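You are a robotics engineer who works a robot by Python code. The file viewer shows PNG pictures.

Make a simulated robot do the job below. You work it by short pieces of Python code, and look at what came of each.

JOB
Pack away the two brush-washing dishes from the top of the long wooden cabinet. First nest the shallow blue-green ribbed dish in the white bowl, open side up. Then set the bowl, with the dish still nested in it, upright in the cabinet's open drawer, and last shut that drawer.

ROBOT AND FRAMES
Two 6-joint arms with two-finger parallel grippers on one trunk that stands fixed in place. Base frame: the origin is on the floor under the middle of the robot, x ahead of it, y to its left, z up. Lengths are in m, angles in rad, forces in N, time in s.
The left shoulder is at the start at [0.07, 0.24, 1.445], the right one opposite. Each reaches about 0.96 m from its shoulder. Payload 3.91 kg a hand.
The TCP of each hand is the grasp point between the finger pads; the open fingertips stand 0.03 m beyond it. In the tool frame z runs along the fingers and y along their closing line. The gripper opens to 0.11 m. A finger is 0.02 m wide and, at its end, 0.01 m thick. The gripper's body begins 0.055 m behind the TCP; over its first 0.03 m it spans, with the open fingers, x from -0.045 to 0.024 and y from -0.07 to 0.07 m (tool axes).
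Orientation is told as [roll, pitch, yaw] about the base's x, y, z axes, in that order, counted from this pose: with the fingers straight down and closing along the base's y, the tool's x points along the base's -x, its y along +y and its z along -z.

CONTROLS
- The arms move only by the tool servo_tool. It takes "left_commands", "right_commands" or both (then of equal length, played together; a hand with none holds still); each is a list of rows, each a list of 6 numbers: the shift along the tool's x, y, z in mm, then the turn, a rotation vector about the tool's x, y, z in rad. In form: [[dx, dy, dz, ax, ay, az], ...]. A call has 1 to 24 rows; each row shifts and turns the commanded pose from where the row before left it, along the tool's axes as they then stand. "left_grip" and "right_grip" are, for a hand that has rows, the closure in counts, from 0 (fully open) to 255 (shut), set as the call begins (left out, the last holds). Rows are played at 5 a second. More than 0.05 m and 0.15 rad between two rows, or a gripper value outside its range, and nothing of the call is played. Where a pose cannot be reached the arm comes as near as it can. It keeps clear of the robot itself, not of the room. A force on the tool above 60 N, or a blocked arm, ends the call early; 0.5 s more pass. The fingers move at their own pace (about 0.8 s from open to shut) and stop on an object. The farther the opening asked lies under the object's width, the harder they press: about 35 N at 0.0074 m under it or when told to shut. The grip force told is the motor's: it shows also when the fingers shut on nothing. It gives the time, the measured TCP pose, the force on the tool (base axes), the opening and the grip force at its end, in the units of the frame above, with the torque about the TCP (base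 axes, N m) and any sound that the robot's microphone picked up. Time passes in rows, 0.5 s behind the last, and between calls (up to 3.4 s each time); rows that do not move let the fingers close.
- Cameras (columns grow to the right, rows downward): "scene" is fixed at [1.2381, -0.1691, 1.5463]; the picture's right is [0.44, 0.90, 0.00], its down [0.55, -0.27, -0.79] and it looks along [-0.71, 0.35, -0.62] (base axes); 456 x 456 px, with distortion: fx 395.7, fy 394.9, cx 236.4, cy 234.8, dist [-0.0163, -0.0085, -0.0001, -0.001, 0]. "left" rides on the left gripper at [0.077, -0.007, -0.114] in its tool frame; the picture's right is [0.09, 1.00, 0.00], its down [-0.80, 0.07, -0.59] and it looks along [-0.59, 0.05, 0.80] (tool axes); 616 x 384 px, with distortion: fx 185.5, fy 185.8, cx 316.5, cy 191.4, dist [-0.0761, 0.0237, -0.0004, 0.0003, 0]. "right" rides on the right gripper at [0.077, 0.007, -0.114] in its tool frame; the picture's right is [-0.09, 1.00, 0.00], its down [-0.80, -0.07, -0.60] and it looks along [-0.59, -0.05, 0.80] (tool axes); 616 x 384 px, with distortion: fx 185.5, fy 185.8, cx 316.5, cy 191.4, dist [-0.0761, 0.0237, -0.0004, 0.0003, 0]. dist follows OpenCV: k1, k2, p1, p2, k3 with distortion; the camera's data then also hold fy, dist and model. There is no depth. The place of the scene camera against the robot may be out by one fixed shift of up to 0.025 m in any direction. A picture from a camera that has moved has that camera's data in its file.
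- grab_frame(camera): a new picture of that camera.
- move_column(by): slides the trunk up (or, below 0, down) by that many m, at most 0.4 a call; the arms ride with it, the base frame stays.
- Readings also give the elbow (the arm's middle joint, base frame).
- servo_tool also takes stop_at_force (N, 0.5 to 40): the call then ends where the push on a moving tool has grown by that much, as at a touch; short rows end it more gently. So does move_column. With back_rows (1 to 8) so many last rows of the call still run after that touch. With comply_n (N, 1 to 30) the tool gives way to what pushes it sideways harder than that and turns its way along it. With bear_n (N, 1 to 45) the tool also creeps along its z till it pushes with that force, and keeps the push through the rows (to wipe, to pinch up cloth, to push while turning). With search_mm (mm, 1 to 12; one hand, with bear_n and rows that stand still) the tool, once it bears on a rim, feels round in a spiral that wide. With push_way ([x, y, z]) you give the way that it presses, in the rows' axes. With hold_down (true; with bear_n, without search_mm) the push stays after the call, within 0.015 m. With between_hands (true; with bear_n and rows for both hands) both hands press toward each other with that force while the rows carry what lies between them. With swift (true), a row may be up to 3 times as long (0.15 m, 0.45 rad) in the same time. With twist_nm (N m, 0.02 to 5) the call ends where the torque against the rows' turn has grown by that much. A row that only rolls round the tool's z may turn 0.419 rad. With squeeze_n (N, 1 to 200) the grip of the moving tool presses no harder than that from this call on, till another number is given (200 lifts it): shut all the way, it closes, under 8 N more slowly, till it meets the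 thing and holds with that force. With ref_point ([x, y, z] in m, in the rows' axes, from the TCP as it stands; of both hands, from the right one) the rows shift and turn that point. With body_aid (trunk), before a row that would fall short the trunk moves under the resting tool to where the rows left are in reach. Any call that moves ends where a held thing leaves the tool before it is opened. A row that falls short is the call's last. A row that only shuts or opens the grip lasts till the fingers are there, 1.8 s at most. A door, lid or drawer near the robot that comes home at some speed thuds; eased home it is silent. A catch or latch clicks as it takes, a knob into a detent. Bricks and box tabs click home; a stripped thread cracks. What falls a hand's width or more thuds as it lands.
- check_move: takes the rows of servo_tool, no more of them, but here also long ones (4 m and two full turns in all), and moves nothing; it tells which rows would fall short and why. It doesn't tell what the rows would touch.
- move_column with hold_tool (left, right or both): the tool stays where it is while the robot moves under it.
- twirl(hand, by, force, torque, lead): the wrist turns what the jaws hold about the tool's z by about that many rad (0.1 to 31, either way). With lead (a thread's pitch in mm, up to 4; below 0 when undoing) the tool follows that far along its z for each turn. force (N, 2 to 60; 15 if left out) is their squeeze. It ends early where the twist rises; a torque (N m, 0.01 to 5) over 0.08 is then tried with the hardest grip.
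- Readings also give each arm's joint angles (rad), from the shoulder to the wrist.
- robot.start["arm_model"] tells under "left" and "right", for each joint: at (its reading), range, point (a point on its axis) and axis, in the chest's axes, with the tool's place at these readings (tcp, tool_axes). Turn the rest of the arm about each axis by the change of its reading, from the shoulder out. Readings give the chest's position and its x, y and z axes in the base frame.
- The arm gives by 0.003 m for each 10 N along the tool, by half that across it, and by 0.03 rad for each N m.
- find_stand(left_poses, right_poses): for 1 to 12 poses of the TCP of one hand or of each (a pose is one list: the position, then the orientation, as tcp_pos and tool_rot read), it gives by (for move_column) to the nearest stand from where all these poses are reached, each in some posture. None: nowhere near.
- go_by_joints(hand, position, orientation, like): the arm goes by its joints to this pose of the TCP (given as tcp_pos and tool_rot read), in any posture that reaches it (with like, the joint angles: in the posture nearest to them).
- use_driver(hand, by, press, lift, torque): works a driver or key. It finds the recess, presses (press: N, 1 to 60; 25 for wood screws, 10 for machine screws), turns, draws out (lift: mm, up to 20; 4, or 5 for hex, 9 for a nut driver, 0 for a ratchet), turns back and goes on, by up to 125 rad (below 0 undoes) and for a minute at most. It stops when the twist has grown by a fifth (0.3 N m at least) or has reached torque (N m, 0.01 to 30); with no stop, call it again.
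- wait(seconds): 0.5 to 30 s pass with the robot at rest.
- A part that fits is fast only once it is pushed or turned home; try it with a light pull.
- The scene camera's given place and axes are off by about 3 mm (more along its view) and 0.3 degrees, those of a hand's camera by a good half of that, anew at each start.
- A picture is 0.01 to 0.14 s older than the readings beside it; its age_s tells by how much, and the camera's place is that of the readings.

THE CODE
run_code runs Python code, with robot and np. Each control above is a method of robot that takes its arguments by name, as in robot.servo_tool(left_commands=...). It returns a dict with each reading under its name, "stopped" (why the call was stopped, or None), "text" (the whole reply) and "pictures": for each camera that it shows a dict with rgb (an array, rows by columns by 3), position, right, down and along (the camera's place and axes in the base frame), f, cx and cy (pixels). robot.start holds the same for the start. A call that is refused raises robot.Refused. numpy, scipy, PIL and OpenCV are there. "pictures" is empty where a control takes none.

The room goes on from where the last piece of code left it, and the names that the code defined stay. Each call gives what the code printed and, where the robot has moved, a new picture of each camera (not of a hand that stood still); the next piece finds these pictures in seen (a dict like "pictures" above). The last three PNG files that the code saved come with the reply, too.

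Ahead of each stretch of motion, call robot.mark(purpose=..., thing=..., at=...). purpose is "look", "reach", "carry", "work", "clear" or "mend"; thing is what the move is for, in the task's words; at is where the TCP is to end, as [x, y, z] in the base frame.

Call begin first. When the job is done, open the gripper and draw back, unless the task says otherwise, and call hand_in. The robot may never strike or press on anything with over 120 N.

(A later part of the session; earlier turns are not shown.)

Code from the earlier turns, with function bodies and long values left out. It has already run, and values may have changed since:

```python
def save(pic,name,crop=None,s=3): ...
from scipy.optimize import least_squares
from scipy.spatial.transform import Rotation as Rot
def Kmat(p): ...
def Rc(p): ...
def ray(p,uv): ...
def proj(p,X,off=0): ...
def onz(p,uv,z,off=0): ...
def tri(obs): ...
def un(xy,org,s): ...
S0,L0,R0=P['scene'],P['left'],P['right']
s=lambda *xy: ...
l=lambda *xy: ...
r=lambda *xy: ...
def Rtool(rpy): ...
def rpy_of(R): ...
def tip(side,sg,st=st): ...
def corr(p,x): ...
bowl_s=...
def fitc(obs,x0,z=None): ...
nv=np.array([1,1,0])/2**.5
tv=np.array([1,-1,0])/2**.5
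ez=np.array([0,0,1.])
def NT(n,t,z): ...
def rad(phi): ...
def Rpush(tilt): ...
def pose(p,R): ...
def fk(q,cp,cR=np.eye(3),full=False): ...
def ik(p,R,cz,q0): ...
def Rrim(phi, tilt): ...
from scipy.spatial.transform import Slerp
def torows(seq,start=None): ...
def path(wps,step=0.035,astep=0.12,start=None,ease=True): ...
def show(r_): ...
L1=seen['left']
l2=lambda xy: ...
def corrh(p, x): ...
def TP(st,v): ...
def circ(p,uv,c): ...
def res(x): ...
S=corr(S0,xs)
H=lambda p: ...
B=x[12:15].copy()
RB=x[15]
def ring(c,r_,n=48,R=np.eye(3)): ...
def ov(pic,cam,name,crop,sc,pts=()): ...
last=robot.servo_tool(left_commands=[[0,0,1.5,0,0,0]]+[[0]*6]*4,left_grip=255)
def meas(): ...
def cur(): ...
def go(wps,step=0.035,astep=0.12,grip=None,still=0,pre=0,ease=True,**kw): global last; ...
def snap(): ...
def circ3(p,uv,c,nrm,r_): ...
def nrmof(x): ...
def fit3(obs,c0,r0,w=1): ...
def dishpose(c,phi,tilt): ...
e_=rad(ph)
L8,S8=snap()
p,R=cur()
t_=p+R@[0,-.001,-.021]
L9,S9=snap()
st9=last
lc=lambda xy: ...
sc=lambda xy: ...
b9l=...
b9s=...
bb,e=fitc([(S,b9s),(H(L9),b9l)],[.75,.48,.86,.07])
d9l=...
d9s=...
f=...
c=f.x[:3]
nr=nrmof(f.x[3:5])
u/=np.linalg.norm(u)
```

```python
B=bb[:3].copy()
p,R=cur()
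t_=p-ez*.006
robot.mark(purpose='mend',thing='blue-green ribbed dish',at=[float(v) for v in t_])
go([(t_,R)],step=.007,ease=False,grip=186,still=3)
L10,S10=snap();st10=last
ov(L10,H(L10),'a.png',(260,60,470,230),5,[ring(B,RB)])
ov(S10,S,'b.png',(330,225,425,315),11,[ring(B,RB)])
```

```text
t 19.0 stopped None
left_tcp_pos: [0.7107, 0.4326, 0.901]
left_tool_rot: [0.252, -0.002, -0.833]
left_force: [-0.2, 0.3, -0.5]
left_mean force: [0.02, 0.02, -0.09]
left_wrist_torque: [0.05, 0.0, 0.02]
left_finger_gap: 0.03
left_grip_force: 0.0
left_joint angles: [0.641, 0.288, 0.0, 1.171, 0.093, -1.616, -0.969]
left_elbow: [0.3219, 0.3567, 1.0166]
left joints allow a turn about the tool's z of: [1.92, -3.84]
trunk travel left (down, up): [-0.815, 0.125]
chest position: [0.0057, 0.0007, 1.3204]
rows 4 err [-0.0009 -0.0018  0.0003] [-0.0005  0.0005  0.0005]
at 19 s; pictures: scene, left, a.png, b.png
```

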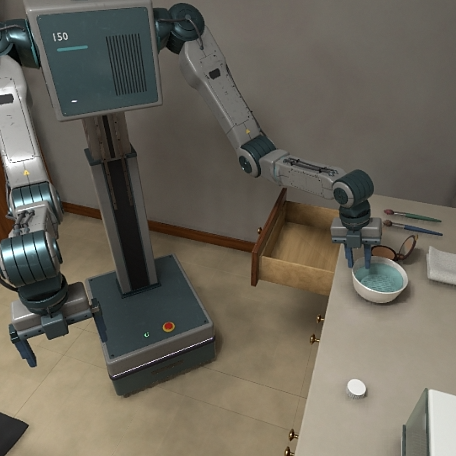

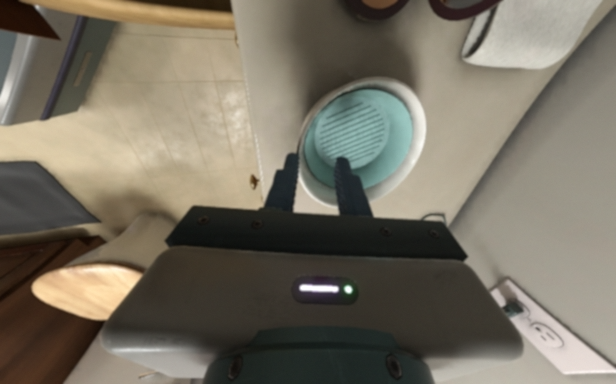

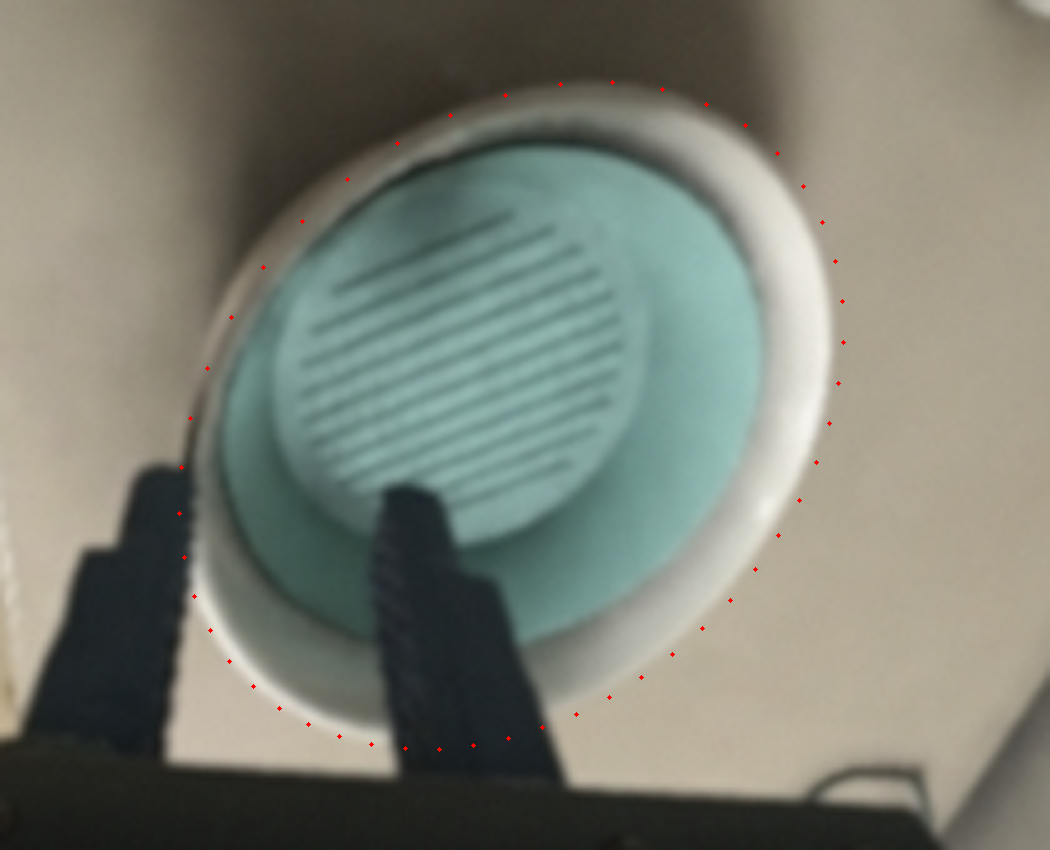

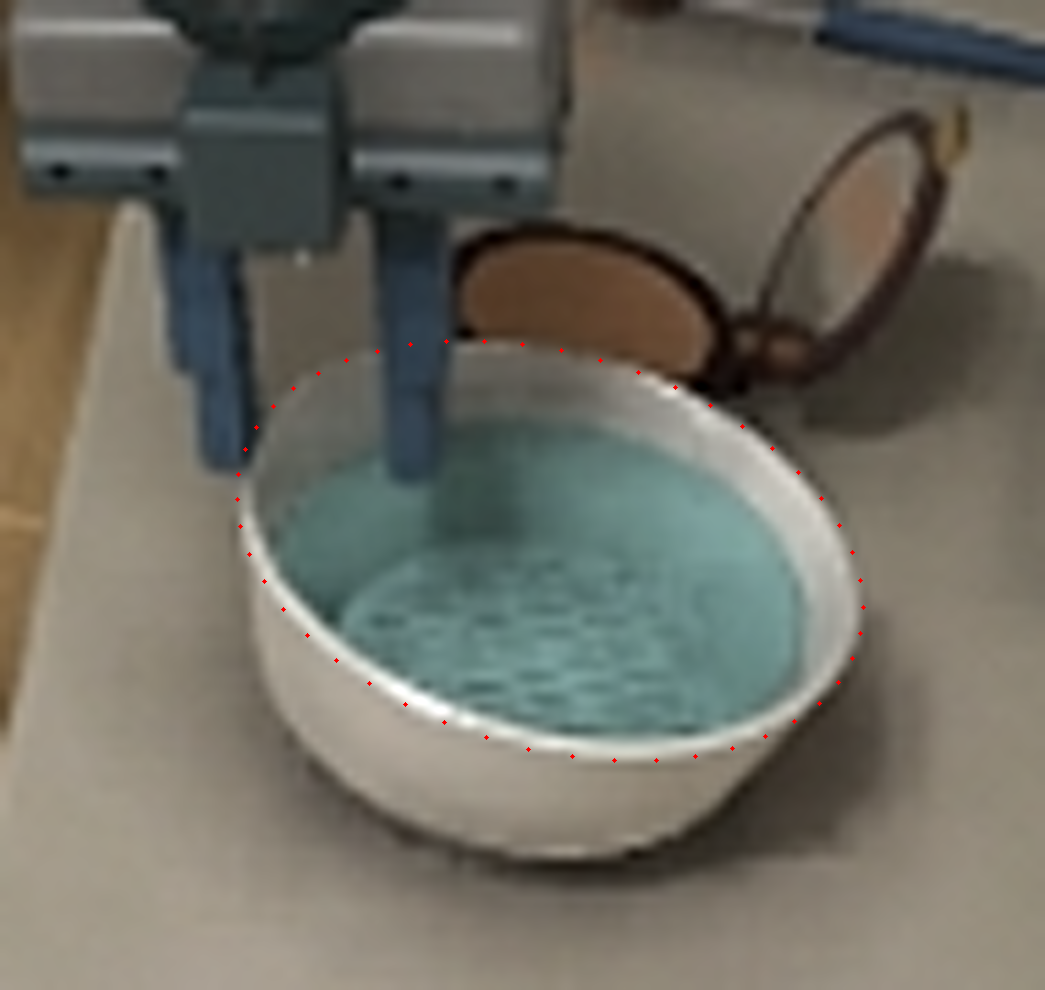

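```python
d10l=lc([(222,440),(232,365),(275,290),(340,220),(420,170),(500,146),(580,146),(660,175),(725,235),(760,320),(758,400),(728,485),(665,565),(590,620),(530,643),(360,637),(290,595),(242,525)])
d10s=sc([(272,555),(305,495),(370,448),(460,421),(540,418),(630,437),(710,478),(775,545),(803,620),(800,670)])
b10l=lc([(195,430),(222,320),(275,232),(350,163),(440,112),(530,85),(620,82),(710,110),(780,170),(820,250),(834,350),(818,460),(770,560),(700,635),(620,688),(565,712),(375,738),(290,713),(225,650),(196,580)])
bb,e=fitc([(S,b9s),(H(L10),b10l)],[.75,.48,.86,.07]);print(bb,e)
print(fitc([(H(L10),b10l)],[.75,.48,.86,.07],.8615))
c,nr,r_,e=fit3([(S,d10s),(H(L10),d10l)],[.75,.47,.84],.0575);print(c,nr,r_,e,np.degrees(np.arccos(nr[2])))
for a in(222,240,260): 
    v=rad(a)*r_;print(a,c[2]-(v@nr)/nr[2])
print(cur()[0],L10['position']-cur()[1]@[.077,-.007,-.114])
```

```text
[0.7524 0.4735 0.8619 0.0685] 0.0011312083269120045
(array([0.7528, 0.4737, 0.8615, 0.0685]), np.float64(0.001353322733761028))
[0.7528 0.4744 0.8453] [-0.0524 -0.1422  0.9884] 0.05729814754840237 0.0007048439503879247 8.719968254210336
222 0.8375431909192116
240 0.8366589230071779
260 0.8366717201607766
[0.7112 0.4337 0.9008] [0.7112 0.4332 0.9018]
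at 19 s; pictures: none, as the robot has not moved
```

```python
f10l=lc([(273,385),(282,325),(290,460),(330,510),(375,535),(470,545),(540,520),(600,465),(640,390),(650,310),(628,240),(590,202)])
f10s=sc([(342,620),(365,585),(410,558),(480,541),(560,545),(630,575),(690,630),(715,690)])
def fitdish(rim,floor,c0):
    def res(x):
        n=nrmof(x[3:5])
        return np.r_[np.concatenate([circ3(p_,uv,x[:3],n,x[5]) for p_,uv in rim]+[circ3(p_,uv,x[:3]-n*x[6],n,x[7]) for p_,uv in floor]),x[5]-.0575,x[6]-.0275,x[7]-.044]
    f=least_squares(res,np.r_[c0,0,0,.0575,.0275,.044]);n=nrmof(f.x[3:5])
    print(f.x,'tilt',np.degrees(np.arccos(n[2])),'high az',np.degrees(np.arctan2(-n[1],-n[0])),np.sqrt(np.mean(f.fun**2)))
    return f.x
xd=fitdish([(S,d10s),(H(L10),d10l)],[(S,f10s),(H(L10),f10l)],[.75,.47,.84])
fitdish([(H(L10),d10l)],[(H(L10),f10l)],[.75,.47,.84])
lv=[ring([B[0],B[1],.843],.0575),ring([B[0],B[1],.843-.0275],.044)]
ov(L10,H(L10),'a.png',(260,60,470,230),5,lv)
ov(S10,S,'b.png',(330,225,425,315),11,lv)
```

```text
[ 0.7525  0.4747  0.8456 -0.0567 -0.1339  0.0572  0.028   0.0441] tilt 8.271583329998048 high az 67.04615086889306 0.0009163613011473233
[ 0.752   0.4746  0.8454 -0.0825 -0.1479  0.0565  0.0285  0.0444] tilt 9.609814286833148 high az 60.849678649218845 0.0006068043071172131
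at 19 s; pictures: a.png, b.png
```

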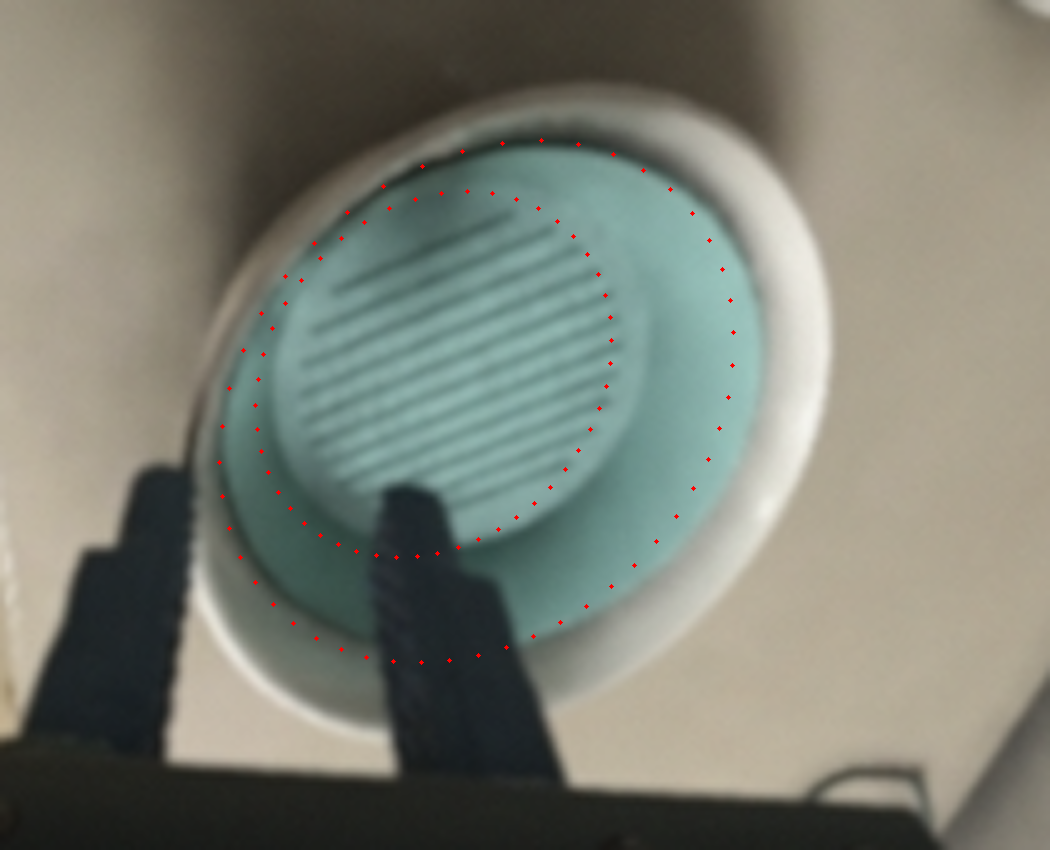

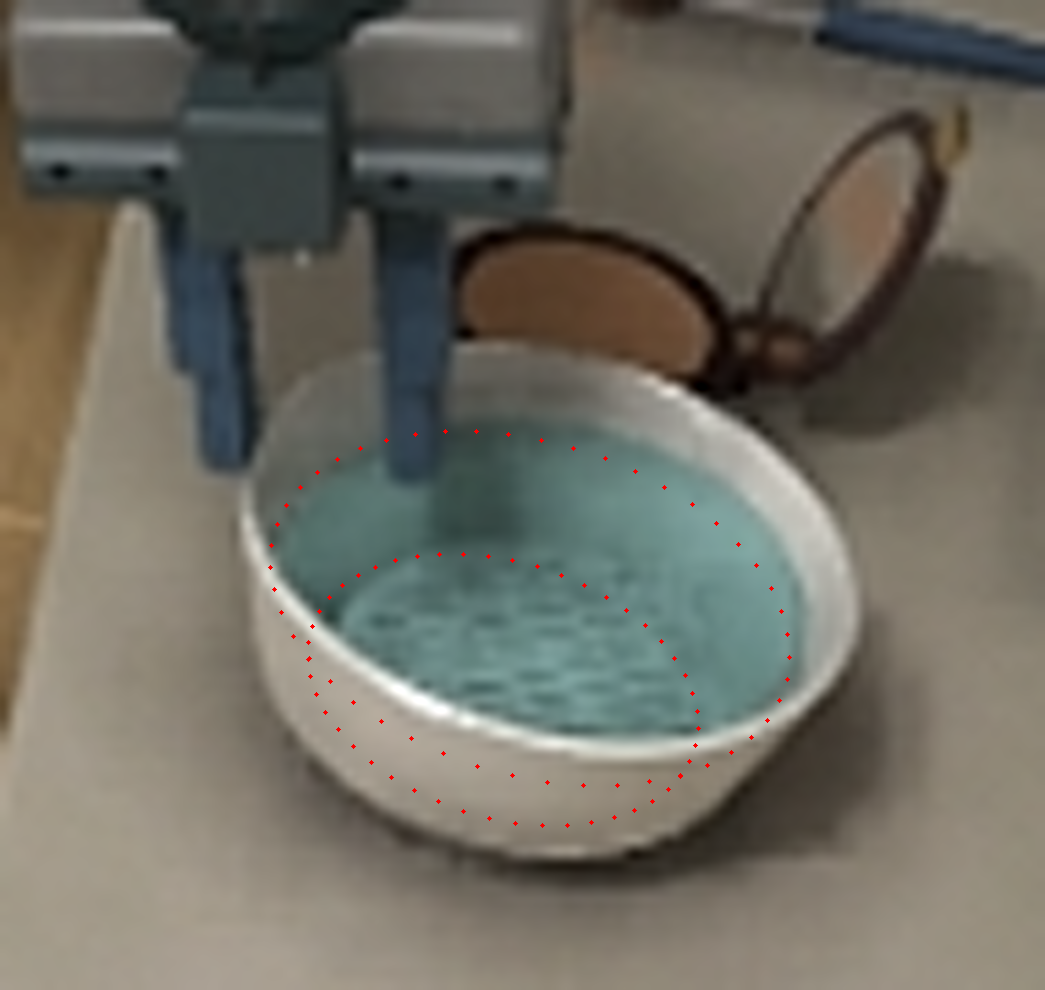

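```python
B=bb[:3].copy()
u=rad(65);a=np.radians(17);zt=-np.cos(a)*ez-np.sin(a)*rad(155);Rs=np.c_[np.cross(u,zt),u,zt]
Fc=xd[:3]-nrmof(xd[3:5])*xd[6]
def seat(s_,z): 
    M=np.r_[Fc[:2],z]+u*s_
    return (M-Rs@[.009,0,.03],Rs)
w=[seat(.002,.872),seat(.014,.853),seat(.014,.829)]
# clearance of the finger corners from the bowl's rim along the path
for p_,R_ in path(w,.025,.12):
    pts=np.array([p_+R_@[x,y,.03] for x in(-.01,.01) for y in(-.025,-.015,.015,.025)])
    rr=np.linalg.norm(pts[:,:2]-B[:2],axis=1);print(rr.max().round(4),pts[:,2].min().round(4))
print(robot.check_move(left_commands=torows(w+[seat(.009,.812)]))['text'])
```

```text
0.0686 0.8662
0.0566 0.8675
0.0456 0.8686
0.0357 0.8698
0.0323 0.8711
0.0445 0.8628
0.0475 0.8403
0.0475 0.8287
every row is in reach
at 19 s; pictures: scene
```

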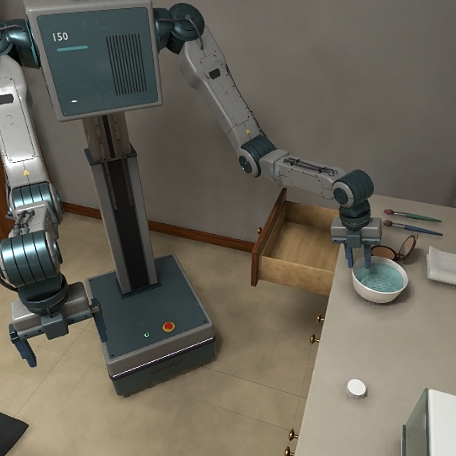

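```python
w=[seat(.002,.872),seat(.012,.853),seat(.013,.830)]
robot.mark(purpose='mend',thing='blue-green ribbed dish',at=[float(v) for v in seat(.008,.814)[0]])
go(w,step=.025)
go([seat(.013,.824),seat(.008,.814)],step=.003,ease=False,stop_at_force=6.0)
L11,S11=snap();st11=last
ov(L11,H(L11),'a.png',(200,60,410,230),5,lv)
ov(S11,S,'b.png',(330,225,425,315),11,lv+[ring(B,RB)])
```

```text
t 21.7 stopped None
left_tcp_pos: [0.7601, 0.4897, 0.8627]
left_tool_rot: [-0.002, -0.294, -0.439]
left_force: [0.7, 0.2, 0.3]
left_wrist_torque: [-0.02, -0.01, -0.02]
left_finger_gap: 0.03
left_grip_force: 0.1
left_joint angles: [0.846, 0.394, 0.0, 0.639, 0.466, -1.311, -0.785]
left_elbow: [0.3686, 0.4, 1.0849]
left joints allow a turn about the tool's z of: [2.094, -3.665]
trunk travel left (down, up): [-0.815, 0.125]
chest position: [0.006, 0.0012, 1.3204]
rows 8 err [ 0.0006 -0.0005  0.0014] [-0.0006  0.0033 -0.0032]
t 23.8 stopped stopped in row 6 (left hand): the force on the tool changed by as much as was asked; the commanded pose now lies on the row's line, as far along as the tool got
left_tcp_pos: [0.7592, 0.4865, 0.8489]
left_tool_rot: [-0.002, -0.294, -0.439]
left_force: [-0.4, -0.9, 2.8]
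left_wrist_torque: [-0.03, 0.01, 0.0]
left_finger_gap: 0.0299
left_grip_force: 0.1
left_joint angles: [0.841, 0.386, 0.0, 0.614, 0.466, -1.281, -0.792]
left_elbow: [0.3651, 0.3927, 1.0821]
left joints allow a turn about the tool's z of: [2.094, -3.665]
trunk travel left (down, up): [-0.815, 0.125]
chest position: [0.0046, 0.0003, 1.3193]
stopped in row 6 (left hand): the force on the tool changed by as much as was asked; the commanded pose now lies on the row's line, as far along as the tool got
rows 6 err [0.0018 0.0008 0.0036] [-0.0006  0.0033 -0.0032]
at 24 s; pictures: scene, left, a.png, b.png
```

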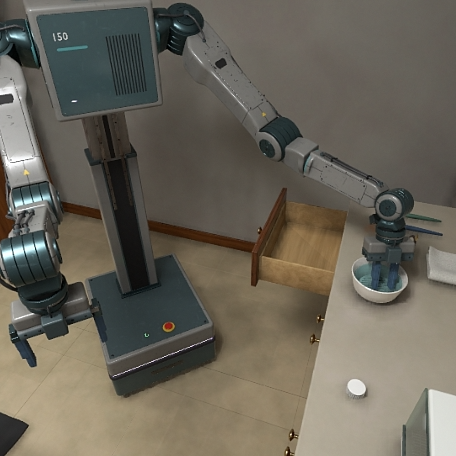

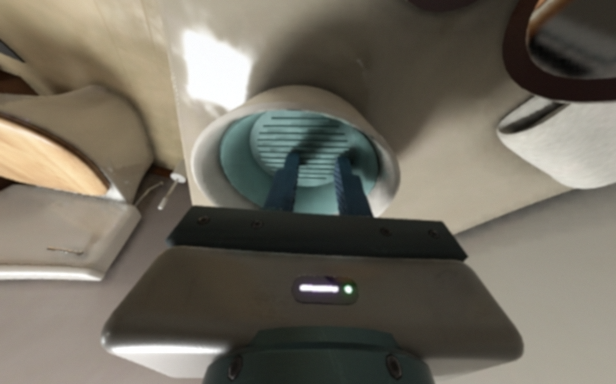

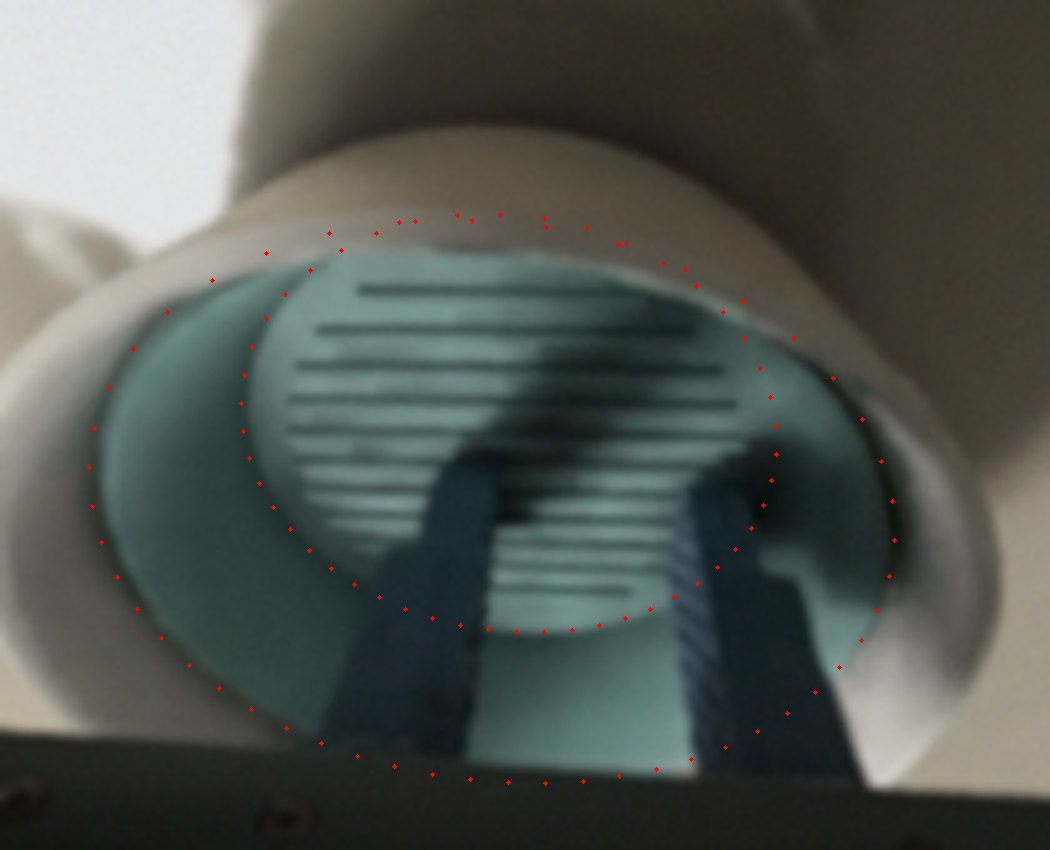

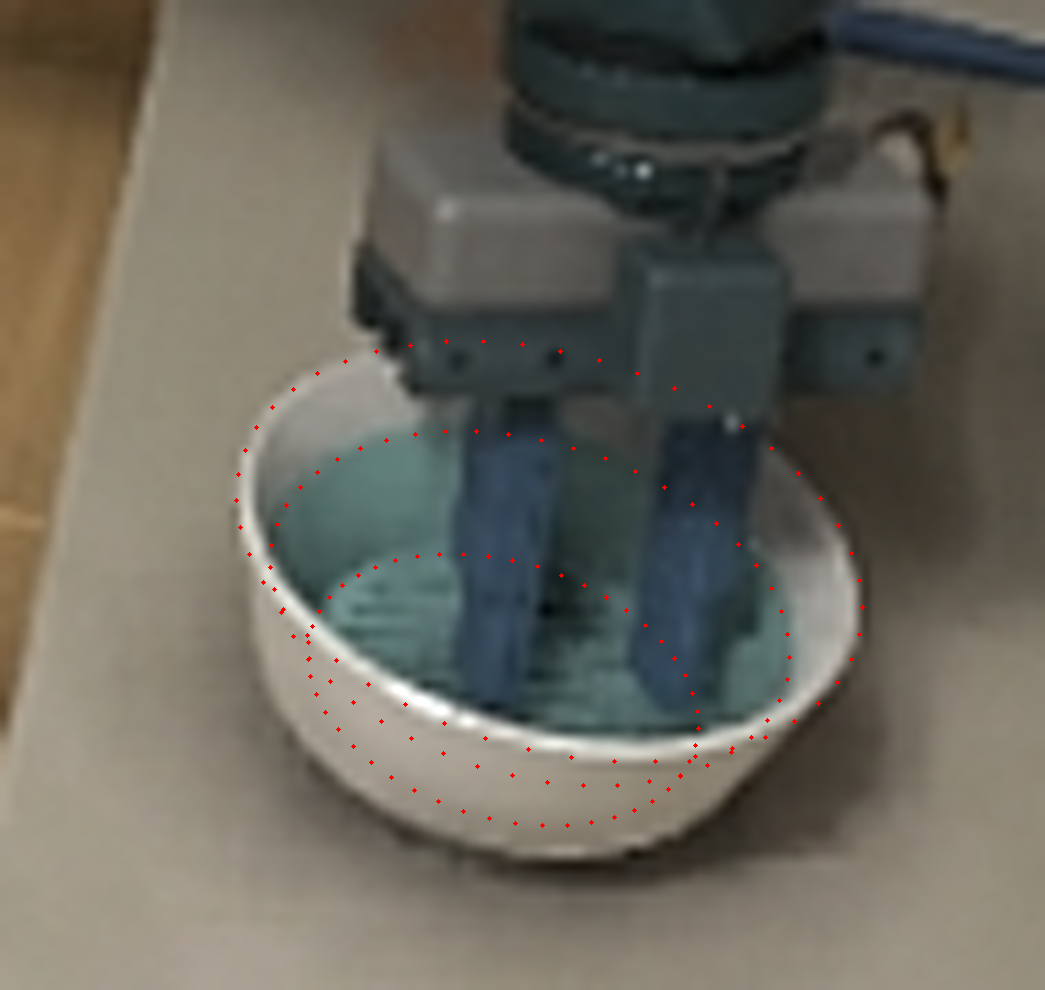

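```python
ph=258;e_=rad(ph);Rb=Rrim(ph,17)
pb=np.r_[B[:2],.861]+e_*.066-Rb[:,2]*.0140
p,R=cur()
Rm=Slerp([0,1],Rot.from_matrix([R,Rb]))(.6).as_matrix()
w=[(np.r_[B[:2],.902]+e_*.018,Rm),(pb-Rb[:,2]*.033-e_*.012,Rb),(pb-Rb[:,2]*.022,Rb),(pb,Rb)]
for p_,R_ in path(w,.02,.1):
    o=np.array([p_+R_@[x,y,.03] for x in(-.01,0,.01) for y in(-.025,-.015)]);i=np.array([p_+R_@[x,y,.03] for x in(-.01,0,.01) for y in(.025,.015)])
    ro=np.linalg.norm(o[:,:2]-B[:2],axis=1);ri=np.linalg.norm(i[:,:2]-B[:2],axis=1)
    print(ro.min().round(4),ro.max().round(4),o[:,2].min().round(4),'|',ri.max().round(4),i[:,2].min().round(4))
    assert not(ro.max()>.057 and ro.min()<.071 and o[:,2].min()<.867)
robot.mark(purpose='reach',thing='white bowl',at=[float(v) for v in pb])
go(w,step=.02,astep=.1,still=1)
L12,S12=snap();st12=last
ov(L12,H(L12),'a.png',(260,60,470,230),5,lv+[ring(B,RB)])
ov(S12,S,'b.png',(330,225,425,315),11,lv+[ring(B,RB)])
print(pb,L12['position']-cur()[1]@[.077,-.007,-.114])
```

```text
0.0028 0.0222 0.8284 | 0.0415 0.8293
0.0096 0.0261 0.848 | 0.0349 0.8508
0.0187 0.0329 0.8619 | 0.0265 0.8668
0.0296 0.0419 0.8676 | 0.0176 0.8746
0.0461 0.0574 0.8692 | 0.0215 0.878
0.0649 0.0754 0.87 | 0.0378 0.8806
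0.0798 0.09 0.865 | 0.0521 0.8767
0.0808 0.0909 0.8478 | 0.0531 0.8595
0.0757 0.0858 0.8384 | 0.048 0.8501
t 26.9 stopped None
left_tcp_pos: [0.7377, 0.4073, 0.8721]
left_tool_rot: [0.299, 0.0, -0.21]
left_force: [0.0, 0.1, -1.1]
left_wrist_torque: [0.0, -0.02, 0.03]
left_finger_gap: 0.0302
left_grip_force: 0.0
left_joint angles: [0.764, 0.173, 0.0, 0.899, -0.157, -1.569, -0.33]
left_elbow: [0.3631, 0.3109, 1.0422]
left joints allow a turn about the tool's z of: [2.618, -3.316]
trunk travel left (down, up): [-0.815, 0.125]
chest position: [0.0047, 0.0011, 1.3192]
rows 10 err [-0.0002  0.0023 -0.0023] [ 0.0022 -0.0005 -0.0006]
[0.7379 0.405  0.8744] [0.7391 0.4061 0.8739]
at 27 s; pictures: scene, left, a.png, b.png
```

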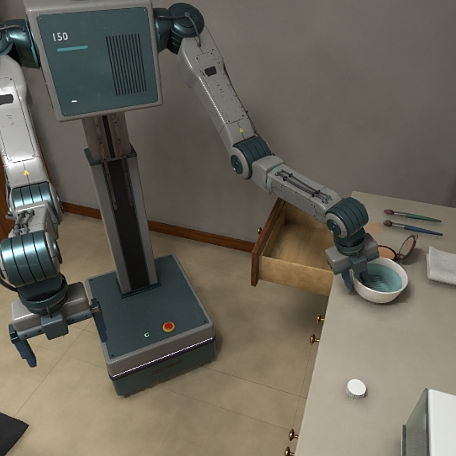

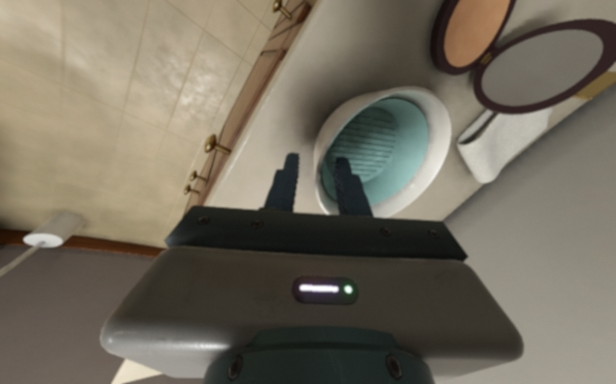

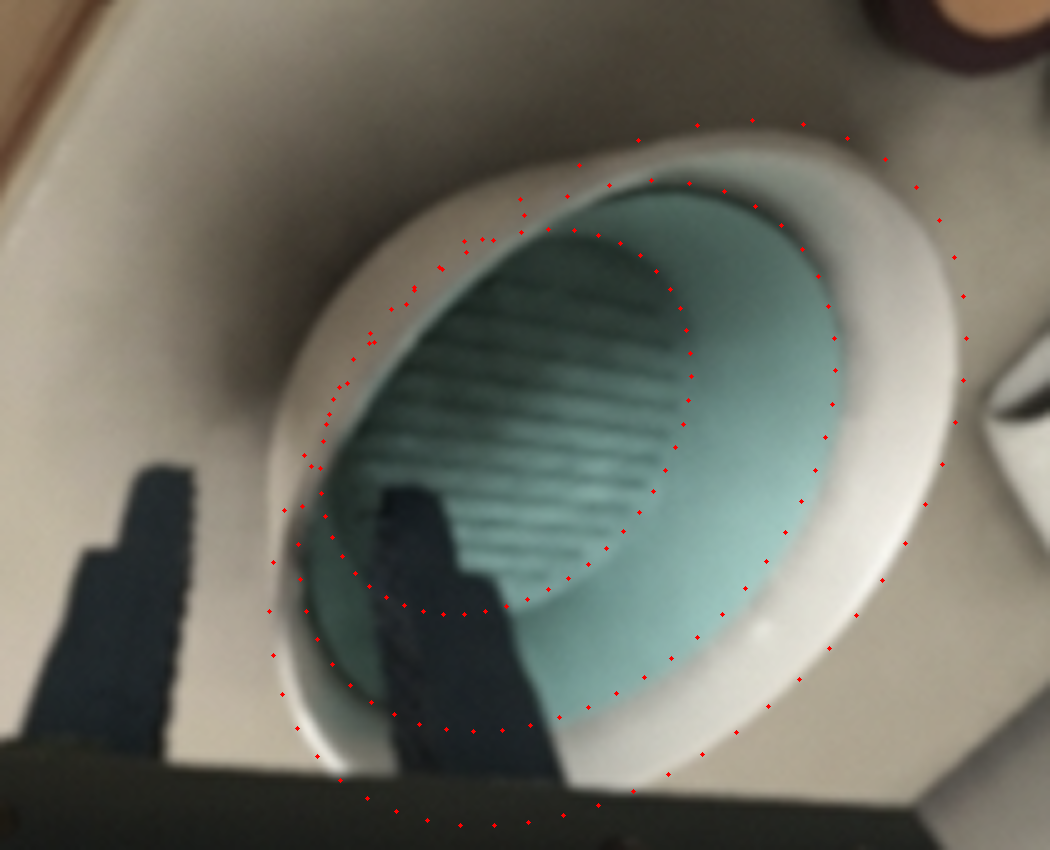

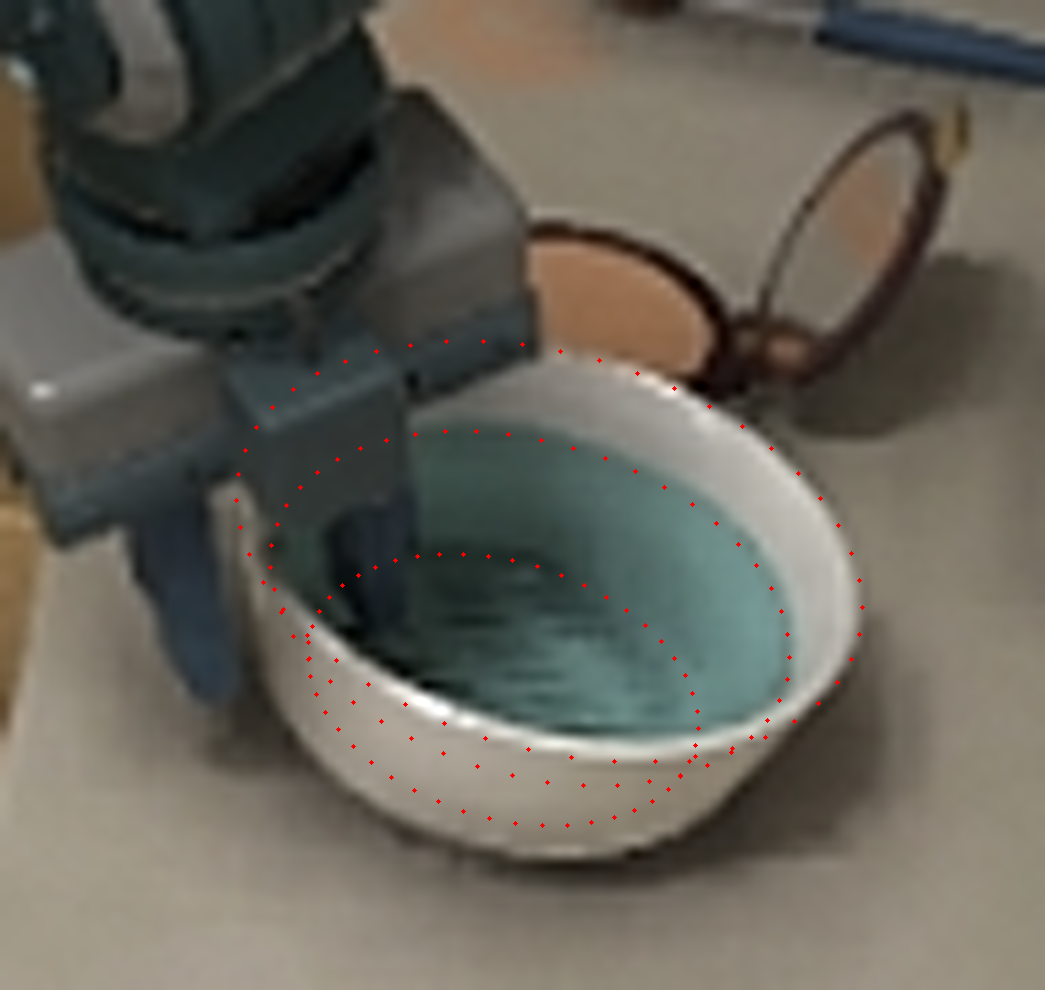

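```python
last=robot.servo_tool(left_commands=[[0]*6]*4,left_grip=255);show(last)
L13,S13=snap();st13=last
ov(L13,H(L13),'a.png',(260,60,470,230),5,lv+[ring(B,RB)])
ov(S13,S,'b.png',(330,225,425,315),11,lv+[ring(B,RB)])
def nt(X): X=np.atleast_2d(X);return np.c_[X@nv,X@tv,X[:,2]]
print('edge',nt(onz(S,[s(622,104),s(531,520),s(460,850)],.798)),nt(onz(H(L0),[l(1000,264),l(700,508),l(500,665)],.798)))
print('edge1',nt(onz(H(L1),un([(1160,5),(1143,230),(1125,700)],(0,0),4),.798)))
for o in ([(S,s(172,431)),(H(L0),l(250,388)),(H(L1),un((318,100),(0,0),4))],[(S,s(143,412)),(H(L0),l(188,427)),(H(L1),un((248,216),(0,0),4))],[(S,s(137,581)),(H(L1),un((567,229),(0,0),4))],[(S,s(159,303)),(H(L0),l(365,88))]):
    X,e=tri(o);print(nt(X),e)
for z in(.64,.645,.65,.655): print(nt(onz(H(L0),l(312,368),z)),nt(onz(S,s(296,262),z)))
print(nt(onz(S,[s(300,158),s(596,209),s(172,431),s(530,512)],.735)))
save(S0,'c.png',(245,180,355,300),9)
```

```text
t 28.3 stopped None
left_tcp_pos: [0.7376, 0.4077, 0.8722]
left_tool_rot: [0.294, 0.0, -0.211]
left_force: [-0.5, 0.6, -0.9]
left_mean force: [-0.37, 0.24, -0.04]
left_wrist_torque: [-0.17, 0.06, 0.0]
left_finger_gap: 0.0052
left_grip_force: 35.2
left_joint angles: [0.766, 0.173, 0.0, 0.895, -0.152, -1.573, -0.332]
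left_elbow: [0.3646, 0.313, 1.0436]
left joints allow a turn about the tool's z of: [2.618, -3.316]
trunk travel left (down, up): [-0.815, 0.125]
chest position: [0.0048, 0.0013, 1.3192]
edge [[ 0.7619 -0.2907  0.798 ]
 [ 0.7595  0.1627  0.798 ]
 [ 0.7592  0.3928  0.798 ]] [[ 0.7562 -0.2834  0.798 ]
 [ 0.7586 -0.0921  0.798 ]
 [ 0.7559  0.0724  0.798 ]]
edge1 [[0.7616 0.0353 0.798 ]
 [0.7598 0.0856 0.798 ]
 [0.7602 0.2492 0.798 ]]
[[0.5352 0.0855 0.7353]] [0.0019, 0.0026, 0.0032]
[[0.5273 0.1144 0.7708]] [0.002, 0.0013, 0.0014]
[[0.5277 0.1146 0.6278]] [0.0018, 0.0018]
[[ 0.4815 -0.0809  0.7021]] [0.0001, 0.0001]
[[0.5393 0.0803 0.64  ]] [[ 0.5468 -0.2436  0.64  ]]
[[0.5401 0.0784 0.645 ]] [[ 0.5479 -0.2368  0.645 ]]
[[0.5408 0.0765 0.65  ]] [[ 0.5491 -0.23    0.65  ]]
[[0.5416 0.0746 0.655 ]] [[ 0.5503 -0.2232  0.655 ]]
[[ 0.5424 -0.2436  0.735 ]
 [ 0.759  -0.2465  0.735 ]
 [ 0.5367  0.0841  0.735 ]
 [ 0.7578  0.0866  0.735 ]]
at 28 s; pictures: scene, left, a.png, b.png, c.png
```

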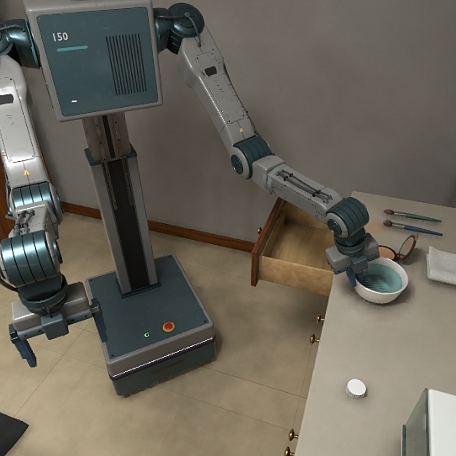

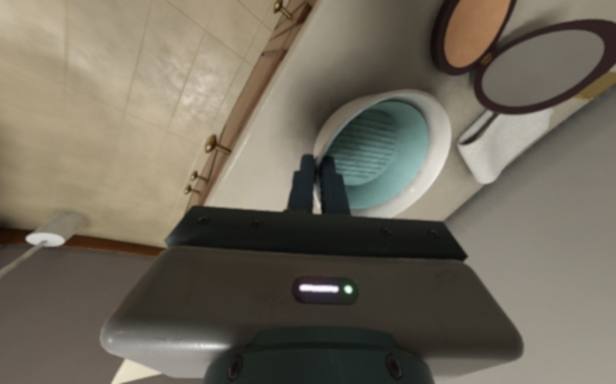

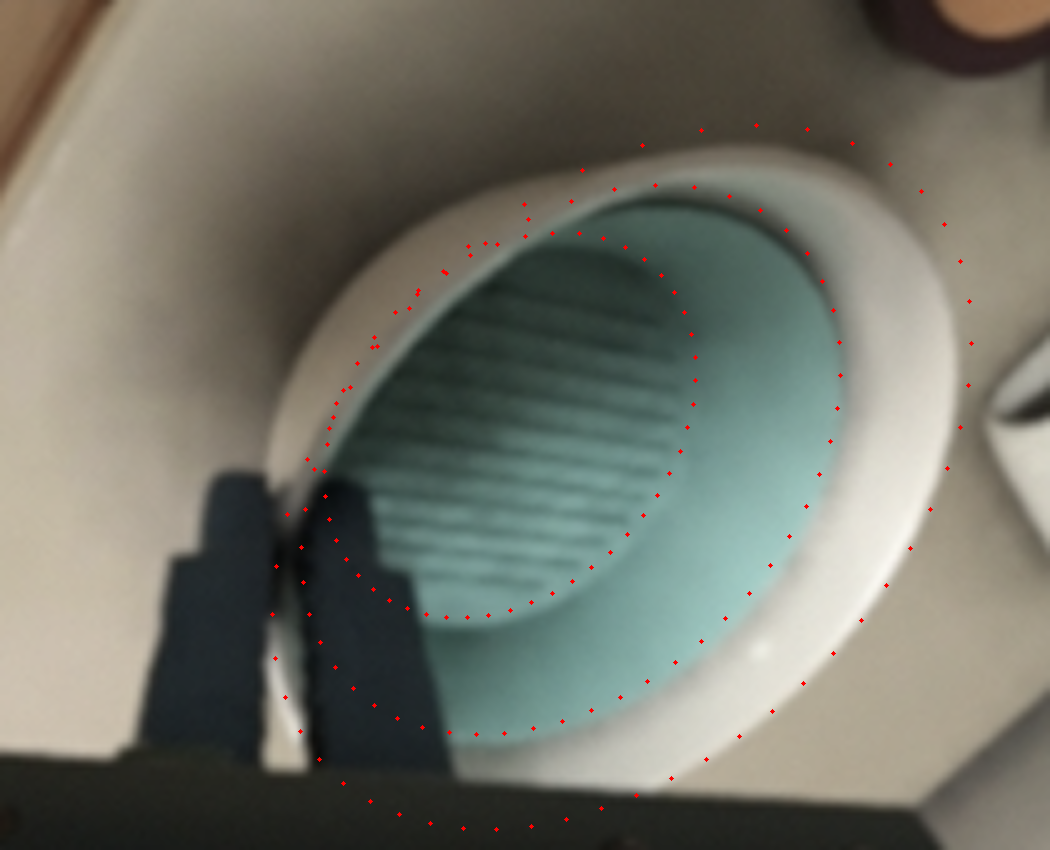

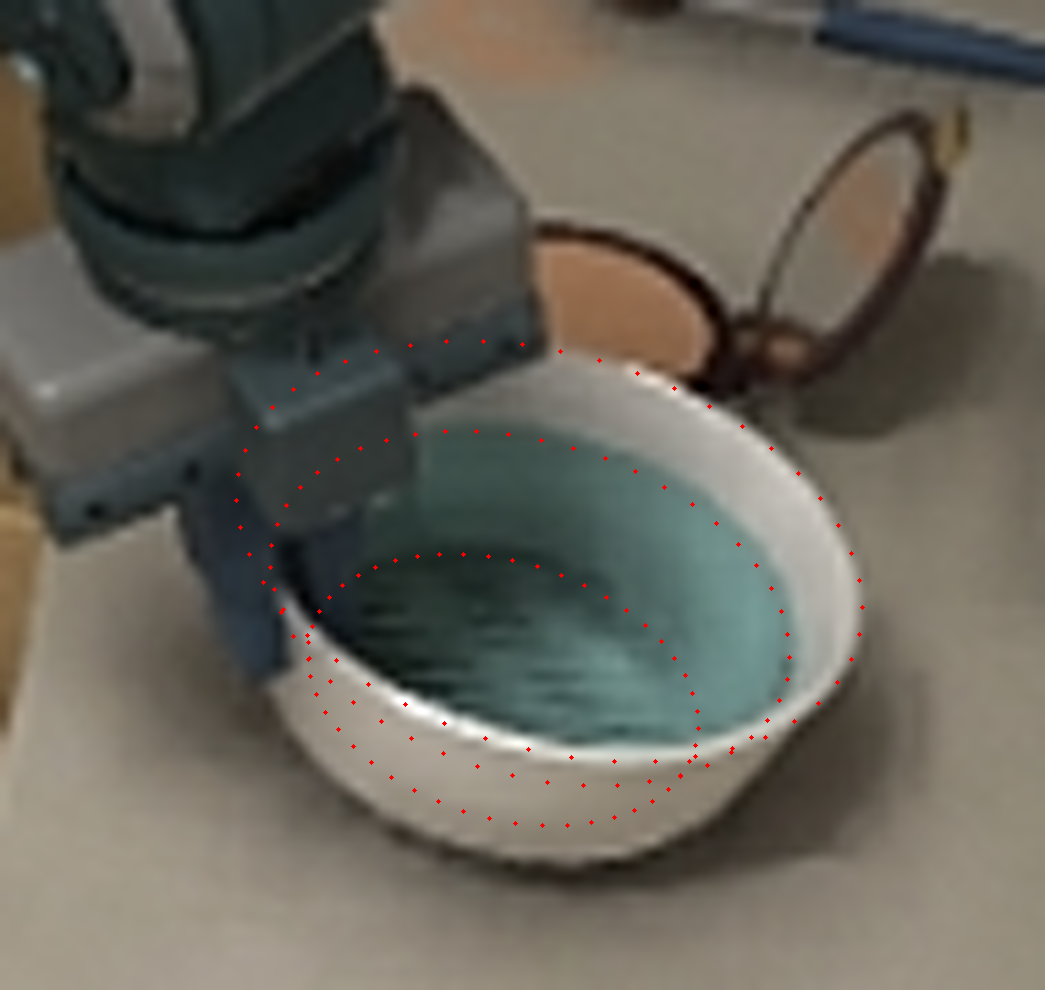

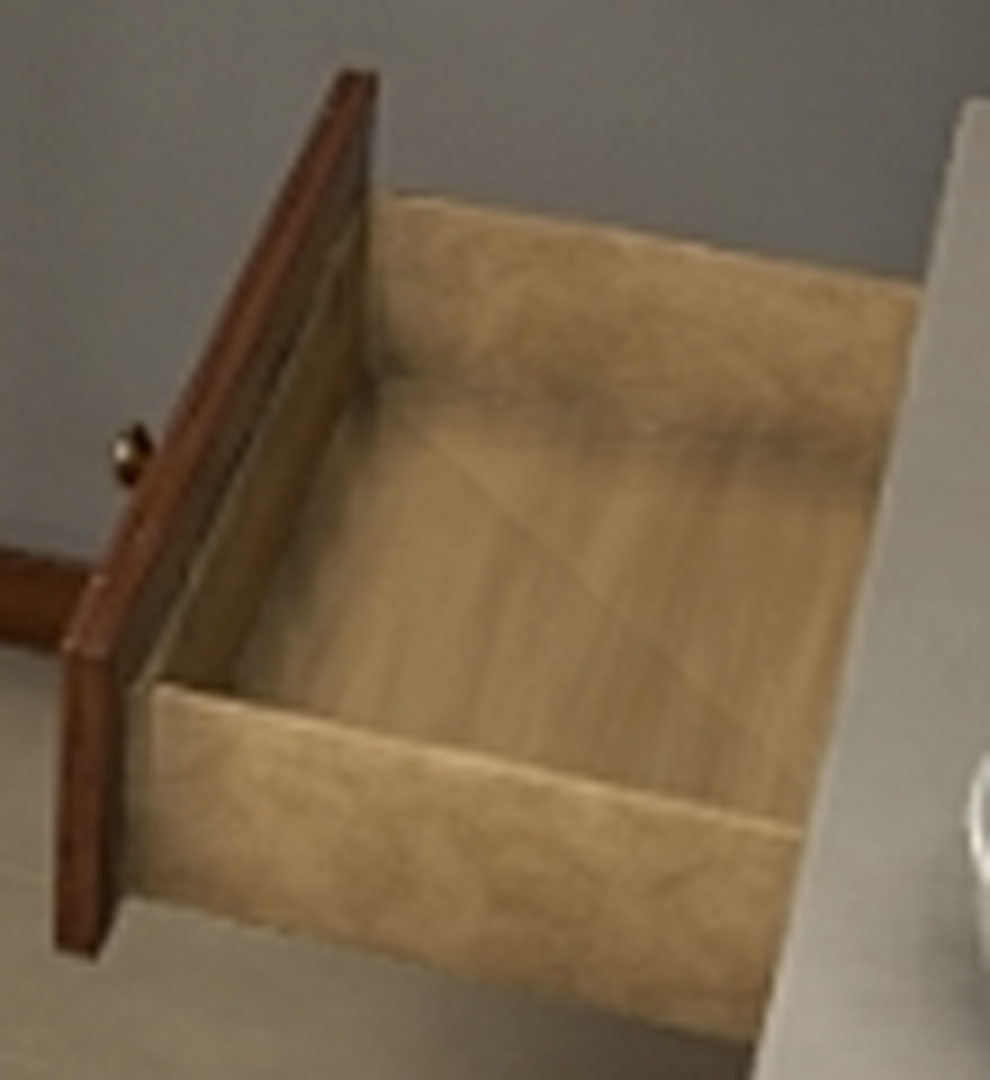

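```python
p,R=cur()
robot.mark(purpose='carry',thing='white bowl with the dish',at=[0.425,0.46,0.718])
go([(p+ez*.026-nv*.004,R)],step=.01,still=2)
L14,S14=snap();st14=last
d_=cur()[0]-p
ov(L14,H(L14),'a.png',(260,60,470,230),5,[X+d_ for X in lv+[ring(B,RB)]])
ov(S14,S,'b.png',(330,225,425,315),11,[X+d_ for X in lv+[ring(B,RB)]])
```

```text
t 29.8 stopped None
left_tcp_pos: [0.7353, 0.4043, 0.8997]
left_tool_rot: [0.289, -0.001, -0.208]
left_force: [-0.7, 0.2, -2.3]
left_mean force: [-0.24, -0.3, -2.57]
left_wrist_torque: [-0.2, 0.02, 0.0]
left_finger_gap: 0.0052
left_grip_force: 34.9
left_joint angles: [0.761, 0.176, 0.0, 0.983, -0.148, -1.651, -0.344]
left_elbow: [0.3628, 0.3136, 1.0413]
left joints allow a turn about the tool's z of: [2.618, -3.316]
trunk travel left (down, up): [-0.815, 0.125]
chest position: [0.007, 0.0015, 1.3188]
rows 6 err [0.0003 0.0012 0.0002] [-0.0086  0.0008  0.0017]
at 30 s; pictures: scene, left, a.png, b.png
```

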